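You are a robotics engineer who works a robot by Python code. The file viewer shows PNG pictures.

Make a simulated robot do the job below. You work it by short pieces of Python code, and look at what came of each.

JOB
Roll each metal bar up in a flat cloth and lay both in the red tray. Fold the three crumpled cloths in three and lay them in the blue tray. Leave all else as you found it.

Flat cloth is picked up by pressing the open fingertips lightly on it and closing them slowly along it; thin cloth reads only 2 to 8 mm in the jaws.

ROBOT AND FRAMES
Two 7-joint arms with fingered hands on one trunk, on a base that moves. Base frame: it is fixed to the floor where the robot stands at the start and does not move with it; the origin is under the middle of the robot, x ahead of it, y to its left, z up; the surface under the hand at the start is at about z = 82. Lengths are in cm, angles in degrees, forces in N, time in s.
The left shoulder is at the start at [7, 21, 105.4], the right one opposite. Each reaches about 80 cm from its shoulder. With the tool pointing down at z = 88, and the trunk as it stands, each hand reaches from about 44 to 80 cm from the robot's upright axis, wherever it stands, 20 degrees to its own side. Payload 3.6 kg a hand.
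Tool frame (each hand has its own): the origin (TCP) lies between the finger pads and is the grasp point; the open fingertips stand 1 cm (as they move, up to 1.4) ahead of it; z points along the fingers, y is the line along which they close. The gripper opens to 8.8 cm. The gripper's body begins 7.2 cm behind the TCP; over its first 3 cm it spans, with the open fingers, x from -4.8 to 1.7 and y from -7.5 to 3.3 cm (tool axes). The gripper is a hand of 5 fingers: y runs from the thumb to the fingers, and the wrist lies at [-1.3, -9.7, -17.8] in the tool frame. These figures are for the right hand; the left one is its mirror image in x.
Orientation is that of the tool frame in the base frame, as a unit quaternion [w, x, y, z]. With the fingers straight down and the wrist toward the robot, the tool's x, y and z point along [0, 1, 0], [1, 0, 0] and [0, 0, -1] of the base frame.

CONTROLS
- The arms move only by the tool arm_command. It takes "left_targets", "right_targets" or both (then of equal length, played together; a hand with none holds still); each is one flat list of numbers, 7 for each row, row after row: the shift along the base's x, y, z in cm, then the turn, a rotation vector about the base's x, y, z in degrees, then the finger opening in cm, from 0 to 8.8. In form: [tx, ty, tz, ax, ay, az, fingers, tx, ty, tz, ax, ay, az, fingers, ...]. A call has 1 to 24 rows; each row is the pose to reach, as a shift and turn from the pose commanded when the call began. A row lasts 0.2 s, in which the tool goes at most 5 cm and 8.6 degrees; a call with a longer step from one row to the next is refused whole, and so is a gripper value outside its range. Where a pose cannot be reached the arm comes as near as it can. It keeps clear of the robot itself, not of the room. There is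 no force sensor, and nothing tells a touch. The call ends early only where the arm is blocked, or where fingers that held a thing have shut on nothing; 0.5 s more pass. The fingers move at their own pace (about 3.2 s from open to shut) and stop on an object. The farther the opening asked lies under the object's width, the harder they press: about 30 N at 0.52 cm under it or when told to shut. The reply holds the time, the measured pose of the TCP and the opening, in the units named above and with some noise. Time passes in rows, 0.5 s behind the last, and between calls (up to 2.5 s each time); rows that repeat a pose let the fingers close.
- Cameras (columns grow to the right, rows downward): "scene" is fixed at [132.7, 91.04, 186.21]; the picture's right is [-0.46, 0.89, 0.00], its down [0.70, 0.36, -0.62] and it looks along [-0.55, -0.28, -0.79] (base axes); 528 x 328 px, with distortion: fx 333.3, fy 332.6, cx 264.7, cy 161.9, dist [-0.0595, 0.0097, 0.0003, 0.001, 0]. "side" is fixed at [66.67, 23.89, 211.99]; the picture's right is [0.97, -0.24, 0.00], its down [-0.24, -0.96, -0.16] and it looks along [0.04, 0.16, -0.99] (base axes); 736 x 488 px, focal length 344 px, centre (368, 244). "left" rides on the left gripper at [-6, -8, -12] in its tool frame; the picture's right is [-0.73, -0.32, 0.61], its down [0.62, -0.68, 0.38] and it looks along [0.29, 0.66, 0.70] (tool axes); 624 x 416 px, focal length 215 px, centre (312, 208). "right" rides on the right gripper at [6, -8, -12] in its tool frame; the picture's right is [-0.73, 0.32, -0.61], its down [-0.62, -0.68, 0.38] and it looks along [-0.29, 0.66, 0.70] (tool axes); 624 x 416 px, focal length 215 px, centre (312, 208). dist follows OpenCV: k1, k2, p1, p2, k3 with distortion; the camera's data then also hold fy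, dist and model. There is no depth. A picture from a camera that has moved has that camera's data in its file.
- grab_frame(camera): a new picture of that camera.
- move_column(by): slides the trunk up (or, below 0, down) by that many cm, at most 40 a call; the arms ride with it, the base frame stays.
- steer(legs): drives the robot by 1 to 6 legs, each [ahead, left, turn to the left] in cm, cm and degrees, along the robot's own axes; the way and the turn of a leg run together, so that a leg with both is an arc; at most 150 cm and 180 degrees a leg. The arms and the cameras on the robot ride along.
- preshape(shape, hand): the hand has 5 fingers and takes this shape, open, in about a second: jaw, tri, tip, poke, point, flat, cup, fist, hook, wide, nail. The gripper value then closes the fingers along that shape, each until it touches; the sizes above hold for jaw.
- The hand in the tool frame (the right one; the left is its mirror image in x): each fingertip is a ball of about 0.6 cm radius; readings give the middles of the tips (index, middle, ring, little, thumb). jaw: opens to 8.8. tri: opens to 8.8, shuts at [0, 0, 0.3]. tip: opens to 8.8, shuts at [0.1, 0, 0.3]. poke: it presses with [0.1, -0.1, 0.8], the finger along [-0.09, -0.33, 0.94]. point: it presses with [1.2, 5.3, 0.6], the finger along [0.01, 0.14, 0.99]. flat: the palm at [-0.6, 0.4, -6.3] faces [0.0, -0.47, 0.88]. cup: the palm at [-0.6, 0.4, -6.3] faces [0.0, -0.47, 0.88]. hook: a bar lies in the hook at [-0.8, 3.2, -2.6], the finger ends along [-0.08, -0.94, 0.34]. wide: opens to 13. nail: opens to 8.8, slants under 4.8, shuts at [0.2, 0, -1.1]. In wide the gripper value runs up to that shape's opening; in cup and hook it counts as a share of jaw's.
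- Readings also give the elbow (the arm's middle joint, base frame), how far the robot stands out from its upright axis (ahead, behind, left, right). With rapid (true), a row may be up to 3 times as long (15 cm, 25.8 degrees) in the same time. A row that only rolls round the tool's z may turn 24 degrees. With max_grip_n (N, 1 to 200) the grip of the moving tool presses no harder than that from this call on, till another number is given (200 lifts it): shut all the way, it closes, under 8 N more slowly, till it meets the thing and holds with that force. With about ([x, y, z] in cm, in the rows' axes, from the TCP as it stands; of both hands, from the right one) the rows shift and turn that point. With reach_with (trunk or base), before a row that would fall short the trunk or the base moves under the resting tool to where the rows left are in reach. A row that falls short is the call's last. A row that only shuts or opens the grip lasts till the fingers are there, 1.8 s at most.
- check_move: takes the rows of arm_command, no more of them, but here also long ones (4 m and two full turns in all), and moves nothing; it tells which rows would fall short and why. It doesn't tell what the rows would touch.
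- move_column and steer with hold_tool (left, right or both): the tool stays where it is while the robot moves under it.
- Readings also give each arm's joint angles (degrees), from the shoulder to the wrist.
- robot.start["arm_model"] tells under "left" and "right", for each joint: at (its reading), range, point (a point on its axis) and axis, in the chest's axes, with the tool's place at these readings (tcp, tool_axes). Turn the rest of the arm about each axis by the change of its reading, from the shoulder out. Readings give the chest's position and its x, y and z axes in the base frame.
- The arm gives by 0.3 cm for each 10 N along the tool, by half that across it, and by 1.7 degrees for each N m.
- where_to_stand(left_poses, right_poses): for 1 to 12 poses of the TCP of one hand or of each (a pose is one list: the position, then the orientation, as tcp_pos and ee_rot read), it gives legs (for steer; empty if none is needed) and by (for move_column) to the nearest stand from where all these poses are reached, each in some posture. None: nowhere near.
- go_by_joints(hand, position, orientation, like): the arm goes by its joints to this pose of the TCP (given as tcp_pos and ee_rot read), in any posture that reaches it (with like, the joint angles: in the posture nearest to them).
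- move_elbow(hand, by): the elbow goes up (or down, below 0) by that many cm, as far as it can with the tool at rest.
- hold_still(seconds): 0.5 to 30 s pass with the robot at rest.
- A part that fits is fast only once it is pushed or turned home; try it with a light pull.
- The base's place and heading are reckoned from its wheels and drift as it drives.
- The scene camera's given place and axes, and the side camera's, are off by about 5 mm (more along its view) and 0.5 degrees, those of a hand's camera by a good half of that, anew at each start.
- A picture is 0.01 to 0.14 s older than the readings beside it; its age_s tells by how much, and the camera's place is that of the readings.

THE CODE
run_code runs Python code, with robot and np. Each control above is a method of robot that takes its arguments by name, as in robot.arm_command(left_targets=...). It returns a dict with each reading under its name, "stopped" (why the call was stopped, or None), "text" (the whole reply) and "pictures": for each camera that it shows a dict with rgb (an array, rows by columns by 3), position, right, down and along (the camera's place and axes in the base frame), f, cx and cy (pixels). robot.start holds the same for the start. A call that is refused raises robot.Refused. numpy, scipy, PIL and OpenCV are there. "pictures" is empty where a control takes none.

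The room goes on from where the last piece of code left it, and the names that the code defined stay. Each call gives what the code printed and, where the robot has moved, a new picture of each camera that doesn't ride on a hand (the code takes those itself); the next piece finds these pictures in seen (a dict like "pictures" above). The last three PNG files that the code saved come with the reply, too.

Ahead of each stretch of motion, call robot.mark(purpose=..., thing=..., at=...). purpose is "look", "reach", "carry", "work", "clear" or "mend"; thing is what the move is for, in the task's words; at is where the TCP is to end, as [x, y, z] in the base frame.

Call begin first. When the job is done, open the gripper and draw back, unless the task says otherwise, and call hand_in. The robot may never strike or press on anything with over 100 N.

Request:
begin()

```text
The code runs in /workdir/runs/start0.
time_s: 0.0
left_tcp_pos: [49.93, 30.23, 98.12]
left_ee_rot: [0.001, 0.707, 0.707, -0.001]
left_grip_width: 8.77
left_shape: jaw
left_fingertips: [[-0.47, 4.96, 0.15], [0.9, 5.03, 0.34], [2.28, 5.02, 0.0], [3.55, 4.87, -1.61], [0.02, -5.0, 0.04]]
left_joint angles: [132.0, 71.4, -118.0, 117.2, 80.3, -68.5, 47.4]
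left_elbow: [17.0, 49.3, 112.6]
right_tcp_pos: [55.25, -13.22, 100.46]
right_ee_rot: [0.001, 0.706, 0.708, -0.001]
right_grip_width: 8.77
right_shape: jaw
right_fingertips: [[0.55, 4.91, 0.23], [-0.88, 5.02, 0.35], [-2.33, 4.97, 0.06], [-3.66, 4.82, -1.57], [0.03, -5.0, 0.06]]
right_joint angles: [126.2, 39.1, -112.5, 105.3, -97.2, 68.0, -112.3]
right_elbow: [28.2, -38.3, 119.6]
trunk travel left (down, up): [-59.0, 35.0]
robot x, y, heading: [0.03, -0.16, 0.2]
stands out: [62.0, 27.0, 56.0, 46.0]
chest position: [0.27, 0.07, 105.42]
chest axes: [[1.0, 0.0, -0.0026], [0.0, 1.0, -0.0006], [0.0026, 0.0006, 1.0]]
at 0 s; pictures: scene, side
```

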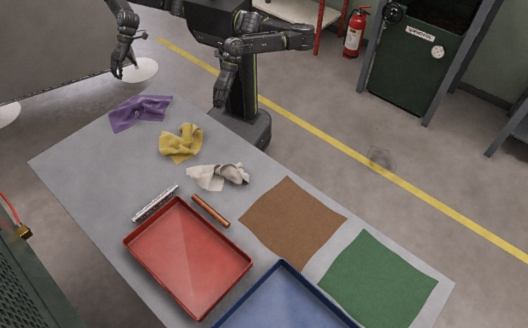

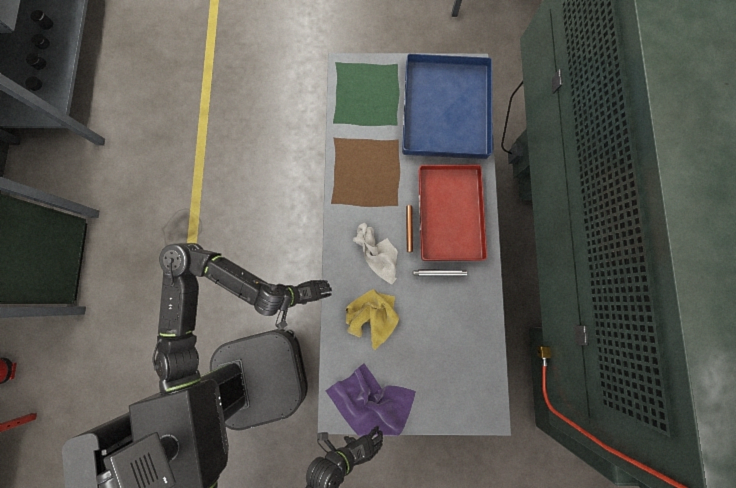

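```python
import numpy as np, cv2
from PIL import Image
print(robot.start.keys())
for k,v in robot.start.items():
    if k not in('pictures','text'): print(k,v)
for c,p in robot.start['pictures'].items():
    print(c,{k:(v if k!='rgb' else v.shape) for k,v in p.items()})
print([m for m in dir(robot) if not m.startswith('_')])
P0=robot.start['pictures']
def save(im,name,scale=1,box=None):
    if box: im=im[box[1]:box[3],box[0]:box[2]]
    im=cv2.resize(im,None,fx=scale,fy=scale,interpolation=cv2.INTER_CUBIC)
    Image.fromarray(im).save(name)
save(P0['side']['rgb'],'a.png',3,(280,30,560,470))
save(P0['scene']['rgb'],'b.png',3)
```

```text
dict_keys(['stopped', 'text', 'time_s', 'left_tcp_pos', 'left_ee_rot', 'left_grip_width', 'left_shape', 'left_fingertips', 'left_joint angles', 'left_elbow', 'right_tcp_pos', 'right_ee_rot', 'right_grip_width', 'right_shape', 'right_fingertips', 'right_joint angles', 'right_elbow', 'trunk travel left (down, up)', 'robot x, y, heading', 'stands out', 'chest position', 'chest axes', 'pictures', 'arm_model'])
stopped None
time_s 0.0
left_tcp_pos [49.93, 30.23, 98.12]
left_ee_rot [0.001, 0.707, 0.707, -0.001]
left_grip_width 8.77
left_shape jaw
left_fingertips [[-0.47, 4.96, 0.15], [0.9, 5.03, 0.34], [2.28, 5.02, 0.0], [3.55, 4.87, -1.61], [0.02, -5.0, 0.04]]
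left_joint angles [132.0, 71.4, -118.0, 117.2, 80.3, -68.5, 47.4]
left_elbow [17.0, 49.3, 112.6]
right_tcp_pos [55.25, -13.22, 100.46]
right_ee_rot [0.001, 0.706, 0.708, -0.001]
right_grip_width 8.77
right_shape jaw
right_fingertips [[0.55, 4.91, 0.23], [-0.88, 5.02, 0.35], [-2.33, 4.97, 0.06], [-3.66, 4.82, -1.57], [0.03, -5.0, 0.06]]
right_joint angles [126.2, 39.1, -112.5, 105.3, -97.2, 68.0, -112.3]
right_elbow [28.2, -38.3, 119.6]
trunk travel left (down, up) [-59.0, 35.0]
robot x, y, heading [0.03, -0.16, 0.2]
stands out [62.0, 27.0, 56.0, 46.0]
chest position [0.27, 0.07, 105.42]
chest axes [[1.0, 0.0, -0.0026], [0.0, 1.0, -0.0006], [0.0026, 0.0006, 1.0]]
arm_model {'left': {'at': [132.01, 71.38, -118.04, 117.2, 80.3, -68.53, 47.35], 'range': [[-66.0, 170.0], [-23.0, 147.0], [-147.0, 147.0], [2.0, 144.0], [-164.0, 164.0], [-81.0, 81.0], [-172.0, 172.0]], 'point': [[6.73, 14.17, 0.04], [6.73, 20.96, 0.05], [8.91, 29.68, 2.02], [16.71, 49.21, 7.26], [25.32, 44.91, 8.94], [39.65, 31.37, 10.75], [42.98, 31.37, 6.37]], 'axis': [[0.0, -1.0, -0.0006], [-0.6711, -0.0005, 0.7413], [-0.2367, -0.9475, -0.2149], [0.2622, 0.1507, -0.9532], [-0.7239, 0.6838, -0.091], [-0.5848, -0.6783, -0.4448], [-0.6054, 0.0001, 0.7959]], 'slides': [False, False, False, False, False, False, False], 'tcp': [49.42, 30.11, -6.99], 'tool_axes': [[-0.0008, 1.0, -0.0007], [1.0, 0.0008, 0.0046], [0.0046, -0.0007, -1.0]]}, 'right': {'at': [126.21, 39.14, -112.53, 105.34, -97.16, 67.95, -112.32], 'range': [[-66.0, 170.0], [-23.0, 147.0], [-147.0, 147.0], [2.0, 144.0], [-164.0, 164.0], [-81.0, 81.0], [-172.0, 172.0]], 'point': [[6.73, -14.3, 0.02], [6.73, -21.1, 0.02], [12.48, -26.91, 4.25], [27.92, -38.38, 14.22], [34.93, -31.61, 14.75], [44.96, -14.62, 13.06], [48.29, -14.61, 8.68]], 'axis': [[0.0, -1.0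, -0.0006], [0.5929, 0.0005, -0.8053], [0.6246, -0.6315, 0.4595], [-0.3529, 0.2966, 0.8874], [0.5066, 0.858, -0.0853], [-0.7365, 0.3791, -0.5602], [0.6056, 0.0008, -0.7958]], 'slides': [False, False, False, False, False, False, False], 'tcp': [54.73, -13.34, -4.68], 'tool_axes': [[-0.0011, 1.0, 0.0002], [1.0, 0.0011, 0.0048], [0.0048, 0.0002, -1.0]]}}
scene {'position': array([132.7 ,  91.04, 186.21]), 'right': array([-0.46  ,  0.8879,  0.    ]), 'down': array([ 0.6979,  0.3616, -0.6183]), 'along': array([-0.549 , -0.2844, -0.786 ]), 'f': 333.3, 'cx': 264.7, 'cy': 161.9, 'fy': 332.6, 'dist': array([-0.0595,  0.0097,  0.0003,  0.001 ,  0.    ]), 'model': 'radial', 'age_s': 0.041, 'rgb': (328, 528, 3)}
right {'position': array([ 47.23,  -7.2 , 112.52]), 'right': array([ 0.324 , -0.7247,  0.6082]), 'down': array([-0.6802, -0.6253, -0.3826]), 'along': array([ 0.6575, -0.2898, -0.6955]), 'f': 215.0, 'cx': 312.0, 'cy': 208.0, 'age_s': 0.02, 'rgb': (416, 624, 3)}
left {'position': array([ 41.98,  24.3 , 110.14]), 'right': array([-0.3217, -0.7278, -0.6056]), 'down': array([-0.6821,  0.6218, -0.3848]), 'along': array([ 0.6566,  0.2893, -0.6965]), 'f': 215.0, 'cx': 312.0, 'cy': 208.0, 'age_s': 0.04, 'rgb': (416, 624, 3)}
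side {'position': array([ 66.67,  23.89, 211.99]), 'right': array([ 0.97  , -0.2429,  0.    ]), 'down': array([-0.2396, -0.9568, -0.1649]), 'along': array([ 0.0401,  0.16  , -0.9863]), 'f': 344.3, 'cx': 368.0, 'cy': 244.0, 'age_s': 0.023, 'rgb': (488, 736, 3)}
['Refused', 'start']
at 0 s; pictures: a.png, b.png
```

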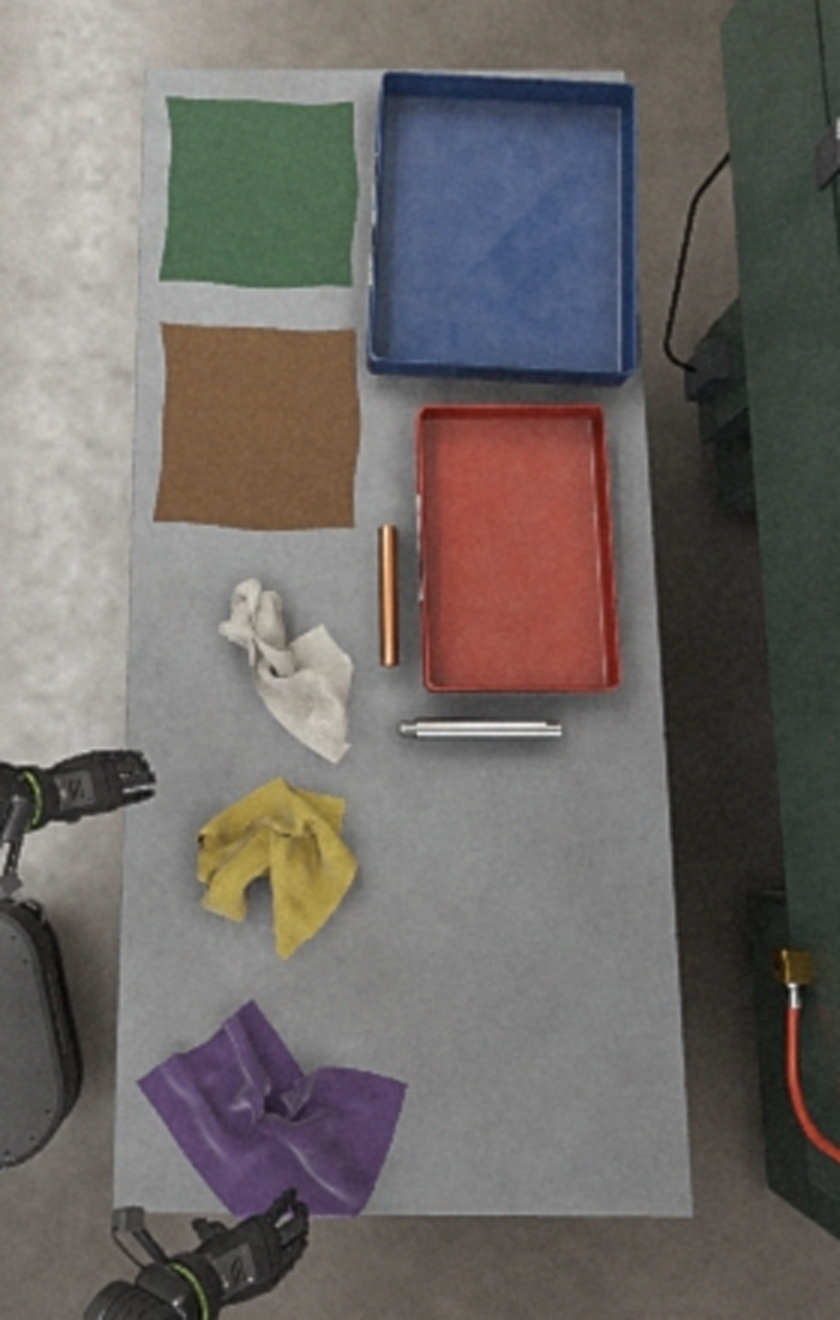

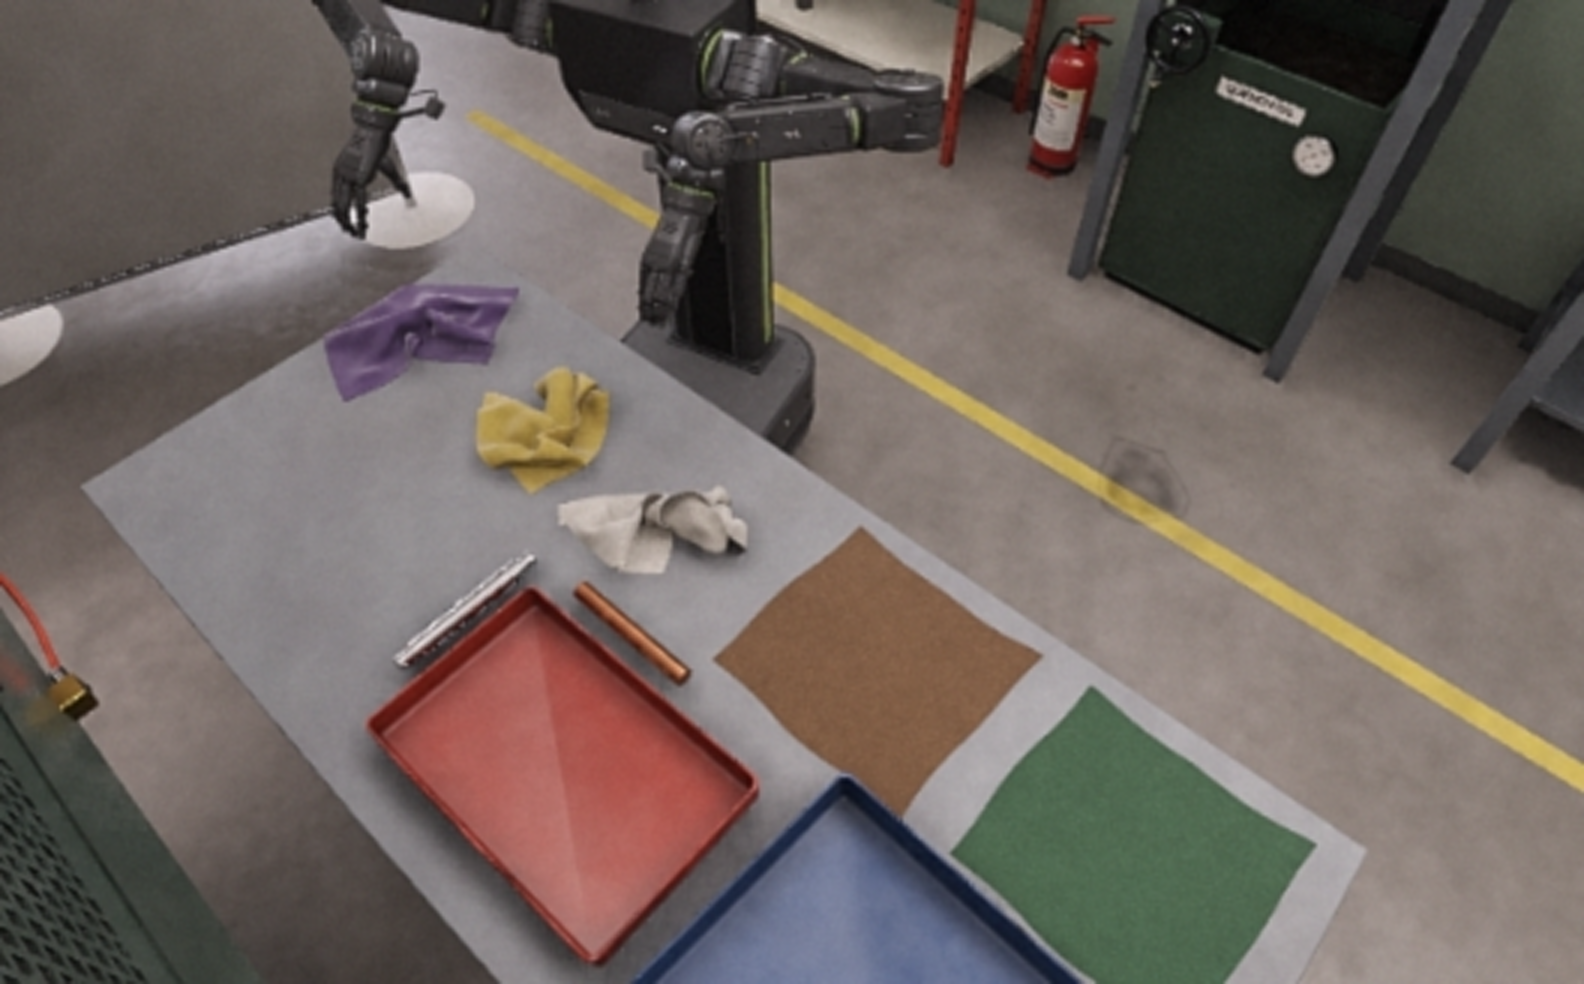

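```python
from scipy.spatial.transform import Rotation as Rot
def proj(p,X):
    X=np.asarray(X,float); d=X-p['position']
    x=d@p['right'];y=d@p['down'];z=d@p['along']
    x=x/z;y=y/z
    if 'dist' in p and p['dist'] is not None:
        k1,k2,p1,p2,k3=p['dist']; r2=x*x+y*y; s=1+k1*r2+k2*r2**2+k3*r2**3
        x,y=x*s+2*p1*x*y+p2*(r2+2*x*x), y*s+p1*(r2+2*y*y)+2*p2*x*y
    u=p['cx']+p['f']*x; v=p['cy']+p.get('fy',p['f'])*y
    u=np.where(z>0,u,-1e4)
    return np.stack([u,v],-1)
def ray(p,u,v):
    x=(u-p['cx'])/p['f'];y=(v-p['cy'])/p.get('fy',p['f'])
    if 'dist' in p and p['dist'] is not None:
        K=np.array([[p['f'],0,p['cx']],[0,p['fy'],p['cy']],[0,0,1]])
        x,y=cv2.undistortPoints(np.array([[[u,v]]],float),K,np.array(p['dist']))[0,0]
    d=x*p['right']+y*p['down']+p['along']; return d/np.linalg.norm(d)
def hit(p,u,v,z=82):
    d=ray(p,u,v); t=(z-p['position'][2])/d[2]; return p['position']+t*d
def tri(*obs):
    A=np.zeros((3,3));b=np.zeros(3);L=[]
    for p,u,v in obs:
        d=ray(p,u,v);M=np.eye(3)-np.outer(d,d);A+=M;b+=M@p['position'];L.append((M,p['position']))
    X=np.linalg.solve(A,b); return X,[round(float(np.linalg.norm(M@(X-c))),2) for M,c in L]
S=P0['side'];C=P0['scene']
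def sa(u,v): return (280+(u+.5)/3-.5,30+(v+.5)/3-.5)
def sb(u,v): return ((u+.5)/3-.5,(v+.5)/3-.5)
pairs={'brownA':((154,520),(861,527)),'brownB':((161,323),(1042,656)),'brownC':((354,527),(714,659)),'greenA':((160,279),(1092,686)),'greenB':((166,97),(1316,845)),'greenC':((352,287),(952,853)),'tabFL':((147,69),(1366,850)),'tabNR':((693,1217),(82,486)),
'purple1':((137,1082),(519,288)),'purple2':((407,1083),(345,401)),'cu1':((388,524),(685,677)),'cu2':((389,666),(579,589)),'st1':((399,730),(533,558)),'st2':((563,730),(398,661)),'red1':((424,690),(530,589)),'red2':((619,690),(367,724)),'red3':((603,406),(596,963)),'red4':((418,407),(757,789)),'blue1':((368,370),(843,776))}
for k,(a,b) in pairs.items():
    X,e=tri((S,*sa(*a)),(C,*sb(*b))); print(k,X.round(1),e,hit(S,*sa(*a)).round(1),hit(C,*sb(*b)).round(1))
for k,a in {'tNL':(113,1214),'tFR':(624,70)}.items(): print(k,hit(S,*sa(*a)))
save(P0['left']['rgb'],'a.png',2);save(P0['right']['rgb'],'b.png',2)
```

```text
brownA [62.  64.  82.3] [0.12, 0.12] [61.9 64.2 82. ] [61.9 63.9 82. ]
brownB [69.  90.8 81.9] [0.03, 0.03] [69.  90.7 82. ] [69.1 90.7 82. ]
brownC [87.  56.9 82.1] [0.17, 0.17] [86.9 57.  82. ] [87.1 56.7 82. ]
greenA [70.2 97.1 82. ] [0.11, 0.11] [70.3 97.  82. ] [70.2 97.2 82. ]
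greenB [ 77.3 124.   81.6] [0.18, 0.18] [ 77.3 123.5  82. ] [ 77.4 124.   82. ]
greenC [95.3 89.9 81.5] [0.13, 0.13] [95.3 89.5 82. ] [95.4 90.  82. ]
tabFL [ 75.6 128.8  81.8] [0.24, 0.24] [ 75.7 128.4  82. ] [ 75.6 129.   82. ]
tabNR [104.4 -33.5  81.6] [0.4, 0.4] [103.9 -33.1  82. ] [104.7 -33.5  82. ]
purple1 [44.8 -2.9 82.9] [0.49, 0.49] [44.3 -2.8 82. ] [44.4 -4.1 82. ]
purple2 [ 75.7 -10.9  82.4] [0.42, 0.42] [ 75.5 -10.7  82. ] [ 75.8 -11.6  82. ]
cu1 [91.2 55.7 83.7] [0.27, 0.27] [91.3 56.3 82. ] [90.7 54.9 82. ]
cu2 [86.6 37.9 83.1] [0.37, 0.37] [86.5 38.3 82. ] [86.4 37.1 82. ]
st1 [85.6 29.9 83. ] [0.18, 0.18] [85.6 30.1 82. ] [85.3 29.2 82. ]
st2 [105.1  25.   83.8] [0.06, 0.06] [105.6  25.1  82. ] [104.7  23.8  82. ]
red1 [90.  33.6 84.7] [0.57, 0.57] [90.  34.2 82. ] [89.2 31.7 82. ]
red2 [113.  28.  85.] [0.17, 0.17] [114.   28.2  82. ] [112.6  26.1  82. ]
red3 [121.8  64.1  85.1] [0.07, 0.07] [123.2  65.   82. ] [121.4  63.3  82. ]
red4 [99.1 69.6 84.5] [0.47, 0.47] [99.4 70.8 82. ] [98.6 68.8 82. ]
blue1 [93.8 76.6 84.1] [0.0, 0.0] [94.3 77.5 82. ] [93.  76.3 82. ]
tNL [ 38.30665324 -16.30724172  82.        ]
tFR [140.77991057 111.97539547  82.        ]
at 0 s; pictures: a.png, b.png
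```

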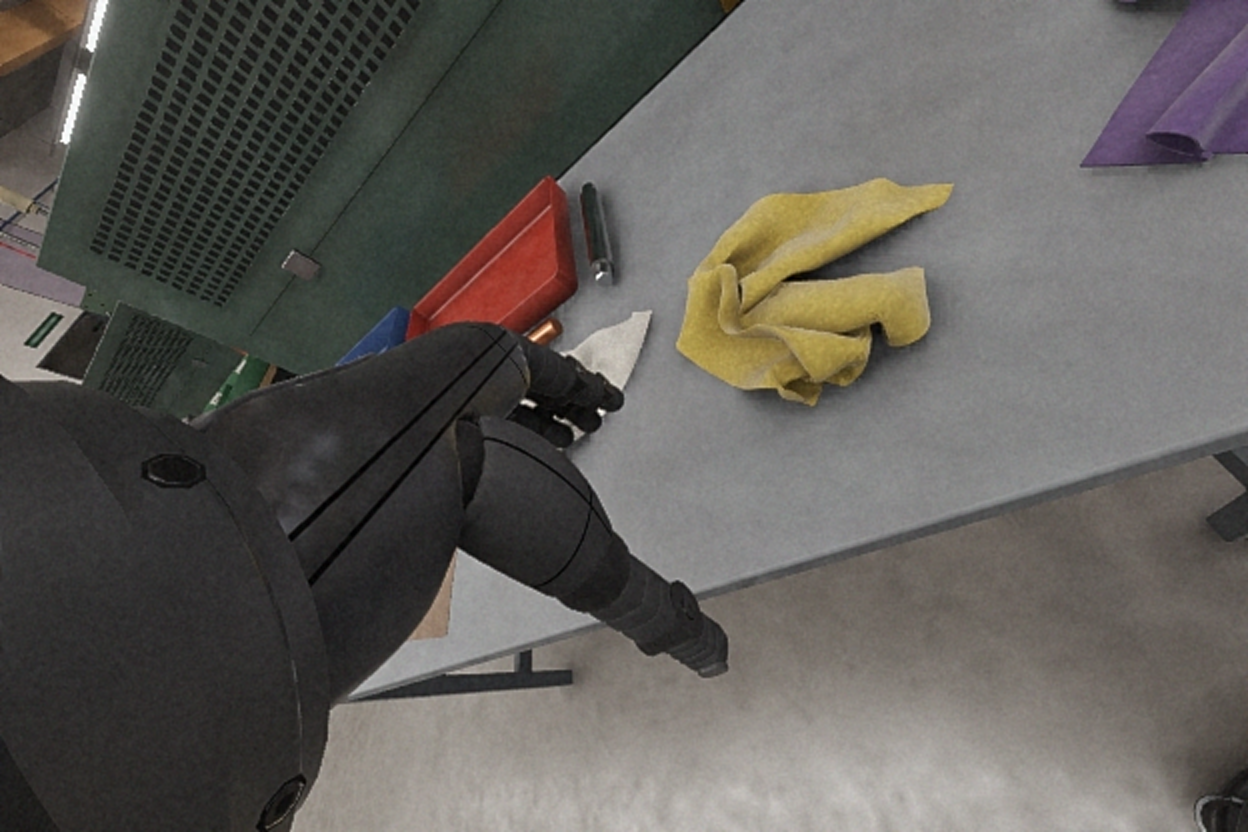

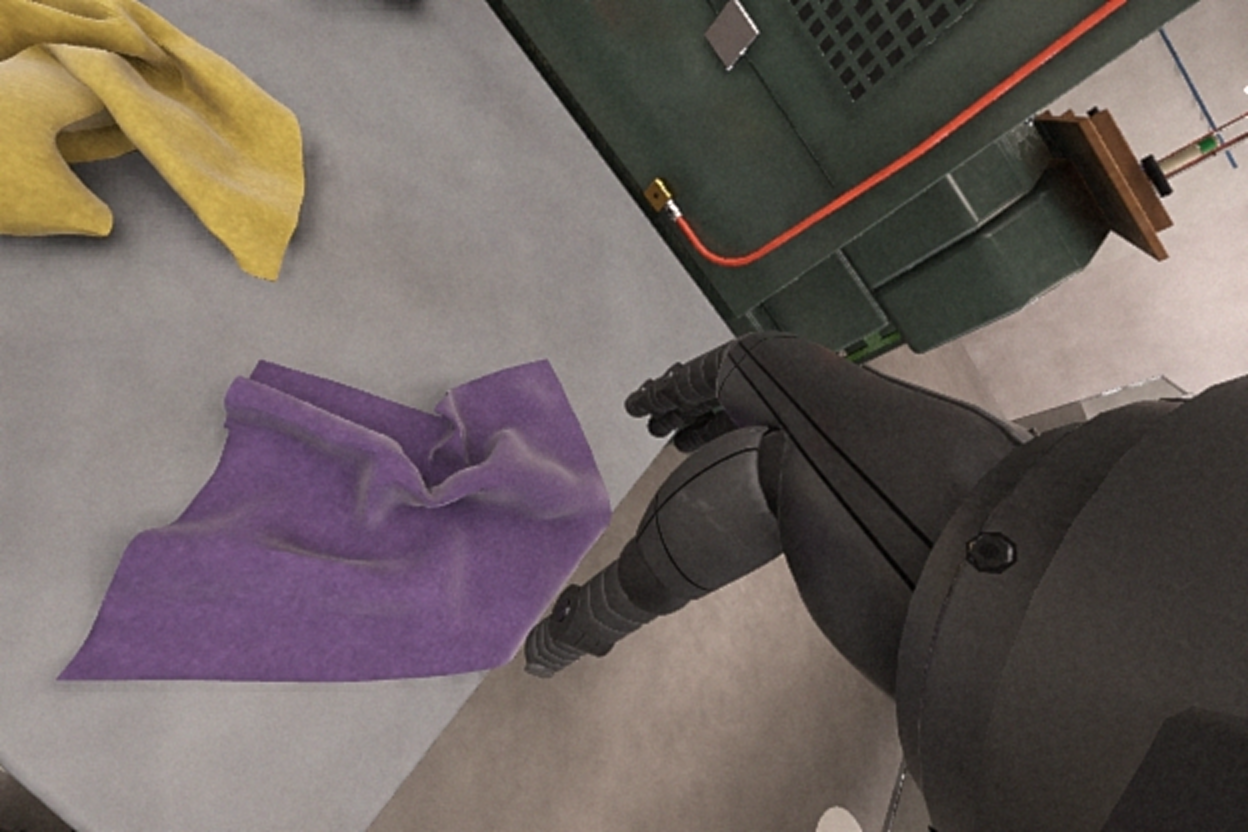

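```python
TH=np.radians(-14.4)
RW=np.array([[np.cos(TH),-np.sin(TH),0],[np.sin(TH),np.cos(TH),0],[0,0,1]])
def w2b(X): return np.asarray(X,float)@RW.T
def b2w(X): return np.asarray(X,float)@RW
def ortho(p,x0,x1,y0,y1,z=82,s=10,grid=5,marks=None):
    # picture: up=+x(W), left=+y(W)
    H=int((x1-x0)*s);Wd=int((y1-y0)*s)
    xs=x1-(np.arange(H)+.5)/s; ys=y1-(np.arange(Wd)+.5)/s
    X,Y=np.meshgrid(xs,ys,indexing='ij')
    uv=proj(p,w2b(np.stack([X,Y,np.full_like(X,z)],-1))).astype(np.float32)
    im=cv2.remap(p['rgb'],uv[...,0],uv[...,1],cv2.INTER_CUBIC)
    if grid:
        ov=im.copy()
        for x in np.arange(np.ceil(x0/grid)*grid,x1,grid):
            r=int((x1-x)*s);cv2.line(ov,(0,r),(Wd,r),(0,255,255),1)
        for y in np.arange(np.ceil(y0/grid)*grid,y1,grid):
            c=int((y1-y)*s);cv2.line(ov,(c,0),(c,H),(0,255,255),1)
        im=cv2.addWeighted(ov,.25,im,.75,0)
        for x in np.arange(np.ceil(x0/grid)*grid,x1,grid):
            r=int((x1-x)*s);cv2.putText(im,'%g'%x,(2,r+4),0,.42,(255,255,0),1,cv2.LINE_AA)
        for y in np.arange(np.ceil(y0/grid)*grid,y1,grid):
            c=int((y1-y)*s);cv2.putText(im,'%g'%y,(c-10,H-4),0,.42,(255,255,0),1,cv2.LINE_AA)
    if marks is not None:
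        for m in marks: cv2.circle(im,(int((y1-m[1])*s),int((x1-m[0])*s)),4,(255,0,0),1)
    return im
def sv(im,n): Image.fromarray(im).save(n)
sv(ortho(S,35,115,-12,148),'a.png'); sv(ortho(C,35,115,-12,148),'b.png')
for k,(a,b) in pairs.items():
    X,e=tri((S,*sa(*a)),(C,*sb(*b))); print(k,b2w(X).round(1))
```

```text
brownA [44.1 77.4 82.3]
brownB [ 44.3 105.1  81.9]
brownC [70.1 76.7 82.1]
greenA [ 43.9 111.5  82. ]
greenB [ 44.  139.4  81.6]
greenC [ 69.9 110.8  81.5]
tabFL [ 41.2 143.6  81.8]
tabNR [109.4  -6.5  81.6]
purple1 [44.1  8.3 82.9]
purple2 [76.1  8.3 82.4]
cu1 [74.4 76.6 83.7]
cu2 [74.5 58.3 83.1]
st1 [75.5 50.3 83. ]
st2 [95.6 50.4 83.8]
red1 [78.8 55.  84.7]
red2 [102.5  55.3  85. ]
red3 [102.1  92.4  85.1]
red4 [78.6 92.1 84.5]
blue1 [71.8 97.5 84.1]
at 0 s; pictures: a.png, b.png
```

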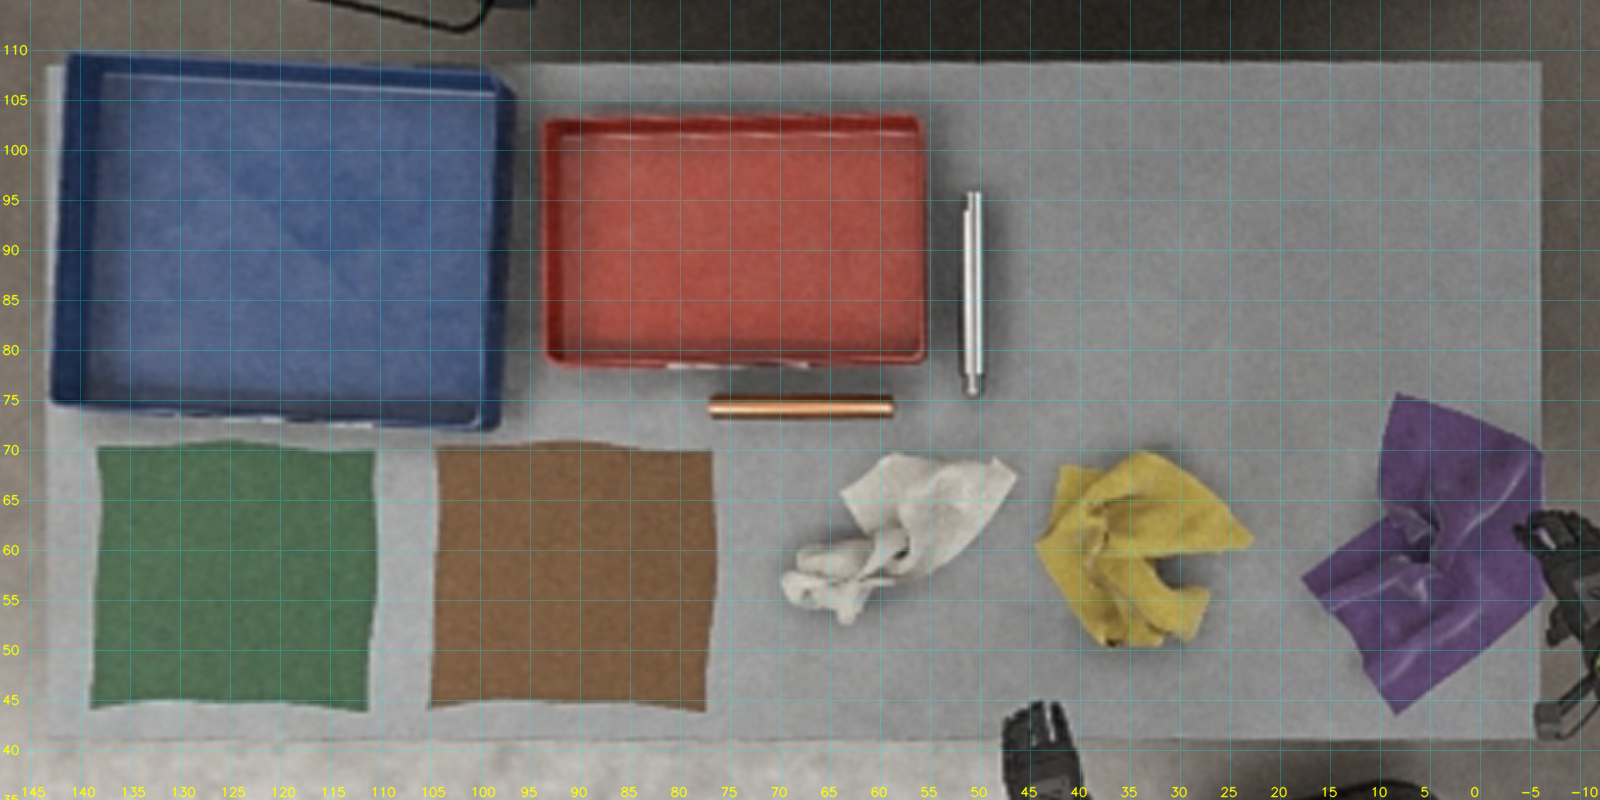

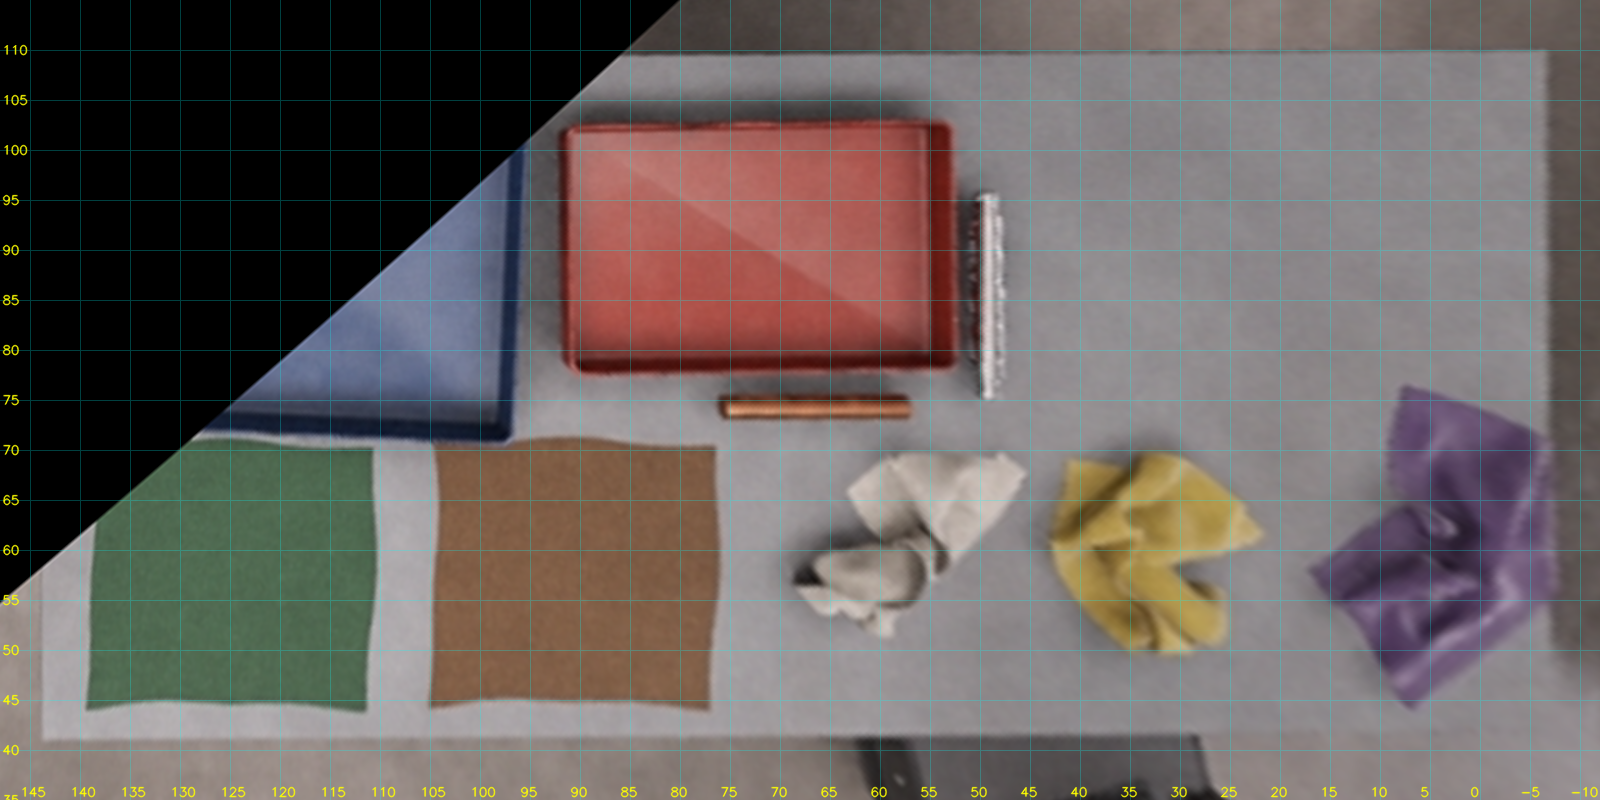

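```python
from scipy.optimize import least_squares
AM=robot.start['arm_model']
RD=np.array([[0,1,0],[1,0,0],[0,0,-1.]]).T
def Rz(a): return Rot.from_euler('z',a,degrees=True).as_matrix()
def Ry(a): return Rot.from_euler('y',a,degrees=True).as_matrix()
def Rx(a): return Rot.from_euler('x',a,degrees=True).as_matrix()
def ori(yaw=0,pitch=0,roll=0): return Rz(yaw)@Rx(roll)@Ry(-pitch)@RD
def fk(h,q):
    m=AM[h];R=np.eye(3);t=np.zeros(3);pts=[]
    for i in range(7):
        a=np.array(m['axis'][i]);a=a/np.linalg.norm(a);p=np.array(m['point'][i])
        pts.append(R@p+t)
        Ri=Rot.from_rotvec(a*np.radians(q[i]-m['at'][i])).as_matrix()
        t=t+R@(p-Ri@p);R=R@Ri
    return R@np.array(m['tcp'])+t,R@np.array(m['tool_axes']).T,pts
def ik(h,pos,R,q0=None,stand=(0,0,0),cz=105.4,margin=4):
    m=AM[h];rg=np.array(m['range']);q0=np.array(m['at'] if q0 is None else q0,float)
    Rs=Rz(stand[2]);p=Rs.T@(np.array(pos,float)-[stand[0],stand[1],cz]);Rt=Rs.T@R
    def f(q):
        a,b,_=fk(h,q);return np.r_[a-p,Rot.from_matrix(b@Rt.T).as_rotvec()*30,(q-q0)*0.002]
    r=least_squares(f,np.clip(q0,rg[:,0]+margin+.1,rg[:,1]-margin-.1),bounds=(rg[:,0]+margin,rg[:,1]-margin),max_nfev=60)
    a,b,pts=fk(h,r.x)
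    return r.x,np.linalg.norm(r.fun[:6]),Rs@pts[3]+[stand[0],stand[1],cz]
def tst(h,pos,o,stand,cz=105.4):
    q,e,el=ik(h,pos,ori(*o),stand=stand,cz=cz);print(h,pos,o,stand,cz,'err %.1f'%e,q.round(0),el.round(0))
for cz in (105.4,115):
  for sx in (3,12):
    tst('left',[74.5,67.5,83.2],(0,10),(sx,58,0),cz)
    tst('right',[85.5,50.4,83.2],(90,0),(sx,58,0),cz)
    tst('left',[45,138,82.7],(0,0),(sx,125,0),cz)
    tst('left',[45,138,82.7],(-45,0),(sx,125,0),cz)
    tst('left',[45,130,82],(0,28),(sx,125,0),cz)
    tst('right',[86,75,85],(0,0),(sx,91,0),cz)
    tst('right',[94,75,85],(0,15),(sx,91,0),cz)
```

```text
left [74.5, 67.5, 83.2] (0, 10) (3, 58, 0) 105.4 err 0.0 [  96.   18. -115.   65.   59.  -44.   70.] [ 40.  86. 107.]
right [85.5, 50.4, 83.2] (90, 0) (3, 58, 0) 105.4 err 16.9 [  88.    5. -143.   16. -160.  -61. -105.] [ 40.  36. 102.]
left [45, 138, 82.7] (0, 0) (3, 125, 0) 105.4 err 0.0 [ 104.   48. -116.  138.   46.  -75.  100.] [ 32. 167. 110.]
left [45, 138, 82.7] (-45, 0) (3, 125, 0) 105.4 err 0.0 [ 109.   59. -122.  132.   62.  -40.   40.] [ 27. 171. 110.]
left [45, 130, 82] (0, 28) (3, 125, 0) 105.4 err 3.0 [ 132.  -14. -143.  138.   42.  -77.  167.] [ 33. 137. 123.]
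right [86, 75, 85] (0, 0) (3, 91, 0) 105.4 err 5.8 [  88.    2.  -99.   11.  -90.   44. -167.] [ 40.  72. 104.]
right [94, 75, 85] (0, 15) (3, 91, 0) 105.4 err 9.8 [  85.    2. -107.   11.  -92.   25. -159.] [ 40.  72. 102.]
left [74.5, 67.5, 83.2] (0, 10) (12, 58, 0) 105.4 err 0.0 [  98.   30. -113.   95.   45.  -57.   86.] [ 47.  92. 108.]
right [85.5, 50.4, 83.2] (90, 0) (12, 58, 0) 105.4 err 11.8 [  88.    6. -143.   17. -160.  -67. -103.] [ 49.  35. 102.]
left [45, 138, 82.7] (0, 0) (12, 125, 0) 105.4 err 6.5 [ 108.   38. -121.  140.   53.  -77.  110.] [ 44. 163. 112.]
left [45, 138, 82.7] (-45, 0) (12, 125, 0) 105.4 err 4.3 [  96.   66. -110.  140.   63.  -48.   37.] [ 34. 173. 106.]
left [45, 130, 82] (0, 28) (12, 125, 0) 105.4 err 6.6 [ 133.  -19. -137.  140.   51.  -77.  168.] [ 41. 134. 123.]
right [86, 75, 85] (0, 0) (12, 91, 0) 105.4 err 0.0 [  94.   16. -110.   43.  -93.   48. -146.] [ 49.  64. 107.]
right [94, 75, 85] (0, 15) (12, 91, 0) 105.4 err 1.5 [  86.    2. -105.   11.  -90.   31. -162.] [ 49.  72. 102.]
left [74.5, 67.5, 83.2] (0, 10) (3, 58, 0) 115 err 0.0 [  84.   14. -116.   56.   50.  -38.   75.] [ 40.  84. 111.]
right [85.5, 50.4, 83.2] (90, 0) (3, 58, 0) 115 err 17.3 [  81.    5. -143.   17. -160.  -54. -111.] [ 40.  36. 108.]
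left [45, 138, 82.7] (0, 0) (3, 125, 0) 115 err 0.0 [  86.   45. -119.  131.   27.  -74.  104.] [ 33. 166. 112.]
left [45, 138, 82.7] (-45, 0) (3, 125, 0) 115 err 0.0 [  90.   56. -121.  125.   41.  -35.   49.] [ 29. 170. 114.]
left [45, 130, 82] (0, 28) (3, 125, 0) 115 err 0.0 [  8.  25. -58. 126. -37. -77.  63.] [ 15. 157.  87.]
right [86, 75, 85] (0, 0) (3, 91, 0) 115 err 6.9 [  80.    2. -107.   11.  -86.   35. -164.] [ 40.  72. 109.]
right [94, 75, 85] (0, 15) (3, 91, 0) 115 err 11.4 [  78.    2. -113.   11.  -95.   18. -151.] [ 40.  72. 108.]
left [74.5, 67.5, 83.2] (0, 10) (12, 58, 0) 115 err 0.0 [  85.   27. -113.   88.   33.  -53.   92.] [ 47.  91. 112.]
right [85.5, 50.4, 83.2] (90, 0) (12, 58, 0) 115 err 11.7 [  81.    6. -143.   20. -160.  -58. -110.] [ 49.  35. 108.]
left [45, 138, 82.7] (0, 0) (12, 125, 0) 115 err 2.8 [  99.   30. -141.  140.   24.  -77.  131.] [ 46. 160. 117.]
left [45, 138, 82.7] (-45, 0) (12, 125, 0) 115 err 0.9 [  85.   63. -123.  140.   25.  -43.   58.] [ 35. 172. 112.]
left [45, 130, 82] (0, 28) (12, 125, 0) 115 err 0.0 [ -9.  26. -60. 136. -52. -77.  62.] [ 16. 157.  86.]
right [86, 75, 85] (0, 0) (12, 91, 0) 115 err 0.0 [  84.   11. -111.   33.  -94.   39. -148.] [ 49.  67. 111.]
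right [94, 75, 85] (0, 15) (12, 91, 0) 115 err 3.1 [  77.    2. -112.   11.  -91.   21. -155.] [ 48.  72. 107.]
at 0 s; pictures: none, as the robot has not moved
```

```python
L0=P0['left'];R0=P0['right']
for z in (0,3):
    print('foot L',b2w(hit(L0,572/2,678/2,z)).round(1),b2w(hit(L0,525/2,675/2,z)).round(1),'foot R',b2w(hit(L0,1212/2,520/2,z)).round(1),b2w(hit(L0,1230/2,538/2,z)).round(1))
def avg(cam,n=6):
    ps=[]
    for i in range(n):
        r=robot.grab_frame(camera=cam); ps.append(r['pictures'][cam])
    p=dict(ps[-1]); p['rgb']=np.mean([q['rgb'] for q in ps],0).round().astype(np.uint8); return p,r
SA,r=avg('side');CA,r=avg('scene');print(r['time_s'],r['text'])
sv(np.hstack([ortho(SA,65,100,42,82,z=83.1,s=20),ortho(CA,65,100,42,82,z=83.1,s=20)]),'a.png')
save(SA['rgb'],'b.png',3,(40,220,400,488))
```

```text
foot L [ 45.3 137.    0. ] [ 49.  157.5   0. ] foot R [47.4 -1.8  0. ] [44.5 -1.9  0. ]
foot L [ 45.  134.2   3. ] [ 48.6 154.1   3. ] foot R [47.1 -0.8  3. ] [44.2 -0.9  3. ]
Traceback (most recent call last):
  File "code5", line 10, in <module>
    SA,r=avg('side');CA,r=avg('scene');print(r['time_s'],r['text'])
                                             ~^^^^^^^^^^
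KeyError: 'time_s'
at 0 s; pictures: none, as the robot has not moved
```

```python
print(r.keys(),r['text'])
sv(np.hstack([ortho(SA,65,100,42,82,z=83.1,s=20),ortho(CA,65,100,42,82,z=83.1,s=20)]),'a.png')
save(SA['rgb'],'b.png',3,(40,220,400,488))
```

```text
dict_keys(['stopped', 'text', 'taken', 'pictures']) taken
at 0 s; pictures: a.png, b.png
```

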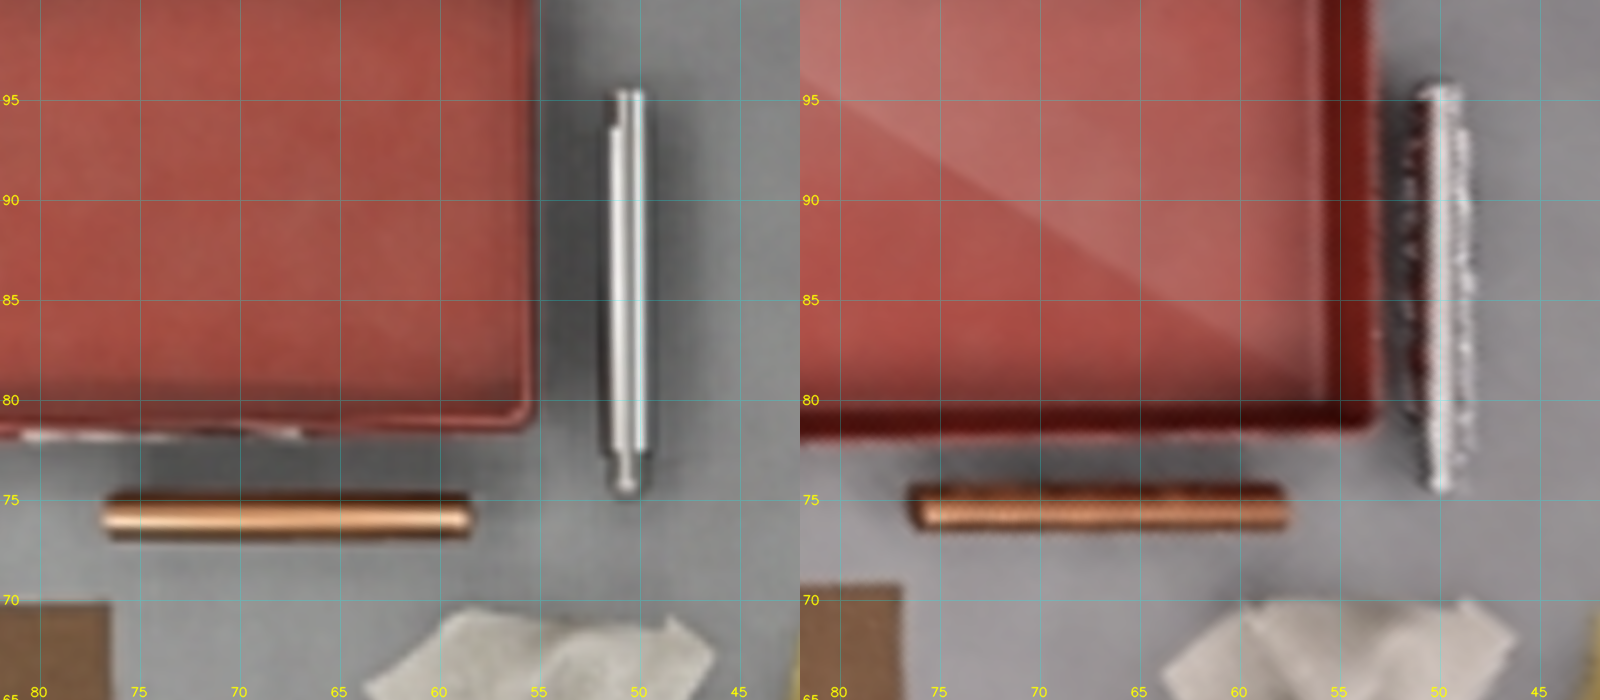

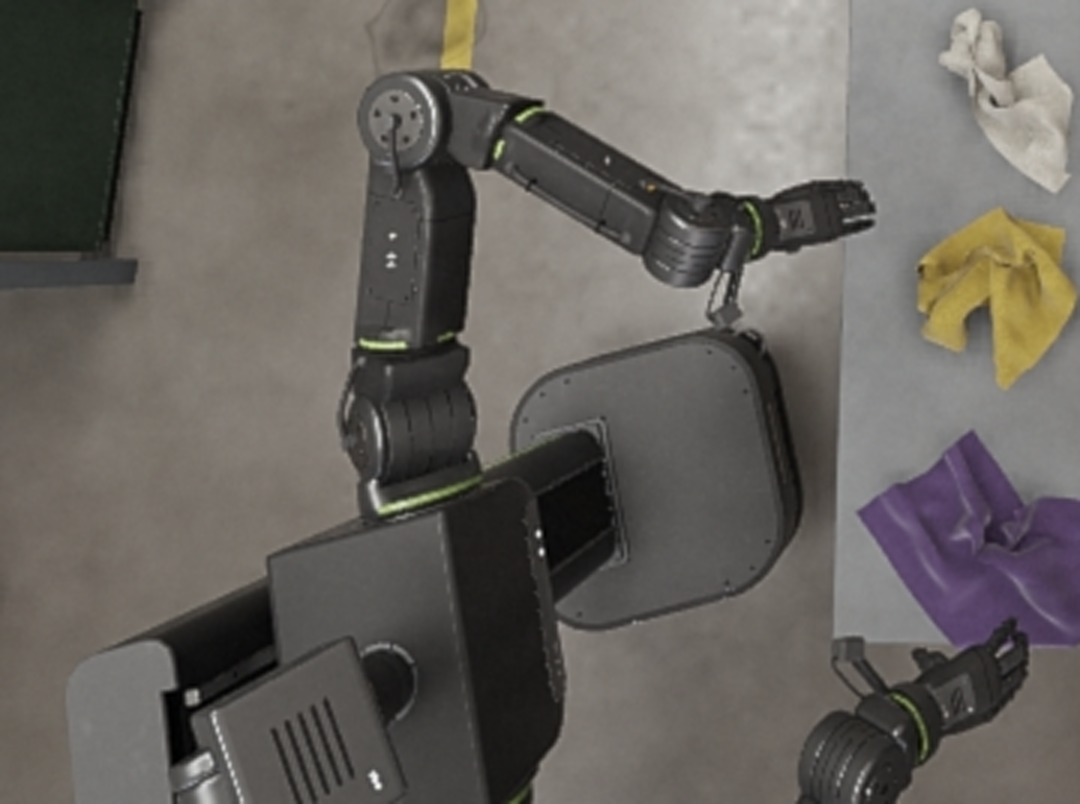

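```python
def qR(q): return Rot.from_quat([q[1],q[2],q[3],q[0]]).as_matrix()
def toolview(p,pos,R,xp,s=40,yr=(-9,11),zr=(-12,3)):
    ys=yr[0]+(np.arange(int((yr[1]-yr[0])*s))+.5)/s; zs=zr[0]+(np.arange(int((zr[1]-zr[0])*s))+.5)/s
    Z,Y=np.meshgrid(zs,ys,indexing='ij')
    X=np.stack([np.full_like(Y,xp),Y,Z],-1)@R.T+pos
    uv=proj(p,X).astype(np.float32); im=cv2.remap(p['rgb'],uv[...,0],uv[...,1],cv2.INTER_CUBIC)
    im=(255*(im/255.)**.6).astype(np.uint8);ov=im.copy()
    for y in range(yr[0],yr[1]):
        c=int((y-yr[0])*s);cv2.line(ov,(c,0),(c,9999),(0,255,255),1);cv2.putText(im,str(y),(c+2,im.shape[0]-4),0,.45,(255,255,0),1)
    for z in range(zr[0],zr[1]):
        c=int((z-zr[0])*s);cv2.line(ov,(0,c),(9999,c),(0,255,255),1);cv2.putText(im,str(z),(2,c+12),0,.45,(255,255,0),1)
    return cv2.addWeighted(ov,.25,im,.75,0)
LA,_=avg('left')
st=robot.start
sv(toolview(LA,np.array(st['left_tcp_pos']),qR(st['left_ee_rot']),-0.5),'a.png')
# fast IK
def skew(a): return np.array([[0,-a[2],a[1]],[a[2],0,-a[0]],[-a[1],a[0],0]])
KM={}
for h in AM:
    m=AM[h];A=np.array(m['axis']);A/=np.linalg.norm(A,axis=1)[:,None]
    KM[h]=(A,np.array(m['point']),[skew(a) for a in A],[skew(a)@skew(a) for a in A],np.array(m['at']),np.array(m['tcp']),Rot.from_matrix(np.array(m['tool_axes']).T).as_matrix(),np.array(m['range']))
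def fkj(h,q):
    A,Pn,K,K2,at,tcp,TA,rg=KM[h];R=np.eye(3);t=np.zeros(3);ps=np.zeros((7,3));ax=np.zeros((7,3))
    d=np.radians(q-at)
    for i in range(7):
        ps[i]=R@Pn[i]+t;ax[i]=R@A[i]
        R=R@(np.eye(3)+np.sin(d[i])*K[i]+(1-np.cos(d[i]))*K2[i]);t=ps[i]-R@Pn[i]
    x=R@tcp+t
    return x,R@TA,ps,np.vstack([np.cross(ax,x-ps).T,ax.T*30])
def ik(h,pos,R,q0=None,stand=(0,0,0),cz=105.4,margin=3,it=40):
    rg=KM[h][7];lo=rg[:,0]+margin;hi=rg[:,1]-margin
    q=np.clip(np.array(KM[h][4] if q0 is None else q0,float),lo,hi)
    Rs=Rz(stand[2]);o=np.array([stand[0],stand[1],cz]);p=Rs.T@(np.array(pos,float)-o);Rt=Rs.T@R
    for k in range(it):
        x,Rc,ps,J=fkj(h,q);e=np.r_[p-x,cv2.Rodrigues(Rt@Rc.T)[0].ravel()*30]
        n=np.linalg.norm(e)
        if n<.02:break
        if n>12:e=e*12/n
        w=np.ones(7)
        for _ in range(3):
            Jw=J*w;dq=np.degrees(Jw.T@np.linalg.solve(Jw@Jw.T+4*np.eye(6),e))
            bad=((q<=lo+1e-6)&(dq<0))|((q>=hi-1e-6)&(dq>0))
            if not bad.any():break
            w[bad]=0
        q=np.clip(q+dq,lo,hi)
    return q,n,Rs@ps[3]+o
def tst(h,pos,o,stand,cz=105.4,q0=None):
    q,e,el=ik(h,pos,ori(*o),q0,stand=stand,cz=cz);print(h,pos,o,stand,cz,'err %.1f'%e,q.round(0),el.round(0));return q
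for stand in [(16,35,14),(18,40,14),(20,40,14),(20,45,14),(22,45,14),(22,40,0)]:
    tst('left',[74.3,67.4,83.2],(0,10),stand,110)
    for roll in (0,10,-10):
        q,e,el=ik('right',[85.5,50.4,83.4],Ry(-roll)@ori(90,8),stand=stand,cz=110);print('  R',roll,round(e,1),q.round(0))
```

```text
left [74.3, 67.4, 83.2] (0, 10) (16, 35, 14) 110 err 0.0 [  97.   39. -122.   88.   48.  -30.   68.] [ 38.  80. 112.]
  R 0 5.9 [  85.   -0. -144.   18. -161.  -57.  -92.]
  R 10 3.5 [  91.    3. -144.   33. -161.  -42. -101.]
  R -10 42.0 [ 122.   37. -144.   75.  -84.    5. -169.]
left [74.3, 67.4, 83.2] (0, 10) (18, 40, 14) 110 err 0.0 [  98.   37. -121.   97.   40.  -38.   80.] [ 41.  84. 112.]
  R 0 3.7 [  91.    8. -144.   33. -161.  -52.  -96.]
  R 10 2.5 [  97.   12. -144.   49. -161.  -37. -105.]
  R -10 5.1 [  83.    4. -144.   14. -161.  -69.  -86.]
left [74.3, 67.4, 83.2] (0, 10) (20, 40, 14) 110 err 0.0 [  98.   40. -122.  102.   37.  -40.   82.] [ 42.  85. 112.]
  R 0 3.3 [  95.   11. -144.   45. -161.  -46.  -97.]
  R 10 2.1 [ 100.   14. -144.   57. -161.  -32. -106.]
  R -10 4.0 [  87.    6. -144.   25. -161.  -64.  -87.]
left [74.3, 67.4, 83.2] (0, 10) (20, 45, 14) 110 err 0.0 [  98.   33. -121.  103.   35.  -46.   88.] [ 44.  88. 112.]
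  R 0 3.7 [  96.   17. -144.   49. -161.  -48. -102.]
  R 10 2.5 [ 101.   21. -144.   63. -161.  -33. -111.]
  R -10 4.0 [  80.    6. -144.    6. -161.  -78.  -87.]
left [74.3, 67.4, 83.2] (0, 10) (22, 45, 14) 110 err 0.0 [  99.   36. -122.  108.   33.  -48.   91.] [ 45.  89. 113.]
  R 0 3.6 [ 100.   20. -144.   59. -161.  -42. -103.]
  R 10 2.3 [ 104.   23. -144.   70. -161.  -28. -112.]
  R -10 4.1 [  92.   15. -144.   40. -161.  -60.  -93.]
left [74.3, 67.4, 83.2] (0, 10) (22, 40, 0) 110 err 0.0 [ 104.   65. -129.  119.   28.  -46.   86.] [ 44.  88. 112.]
  R 0 4.0 [  93.   -7. -144.   36. -161.  -49.  -95.]
  R 10 2.3 [  96.   -6. -144.   43. -161.  -39. -102.]
  R -10 41.7 [ 111.   26. -123.   77.  -74.    9. -169.]
at 0 s; pictures: a.png
```

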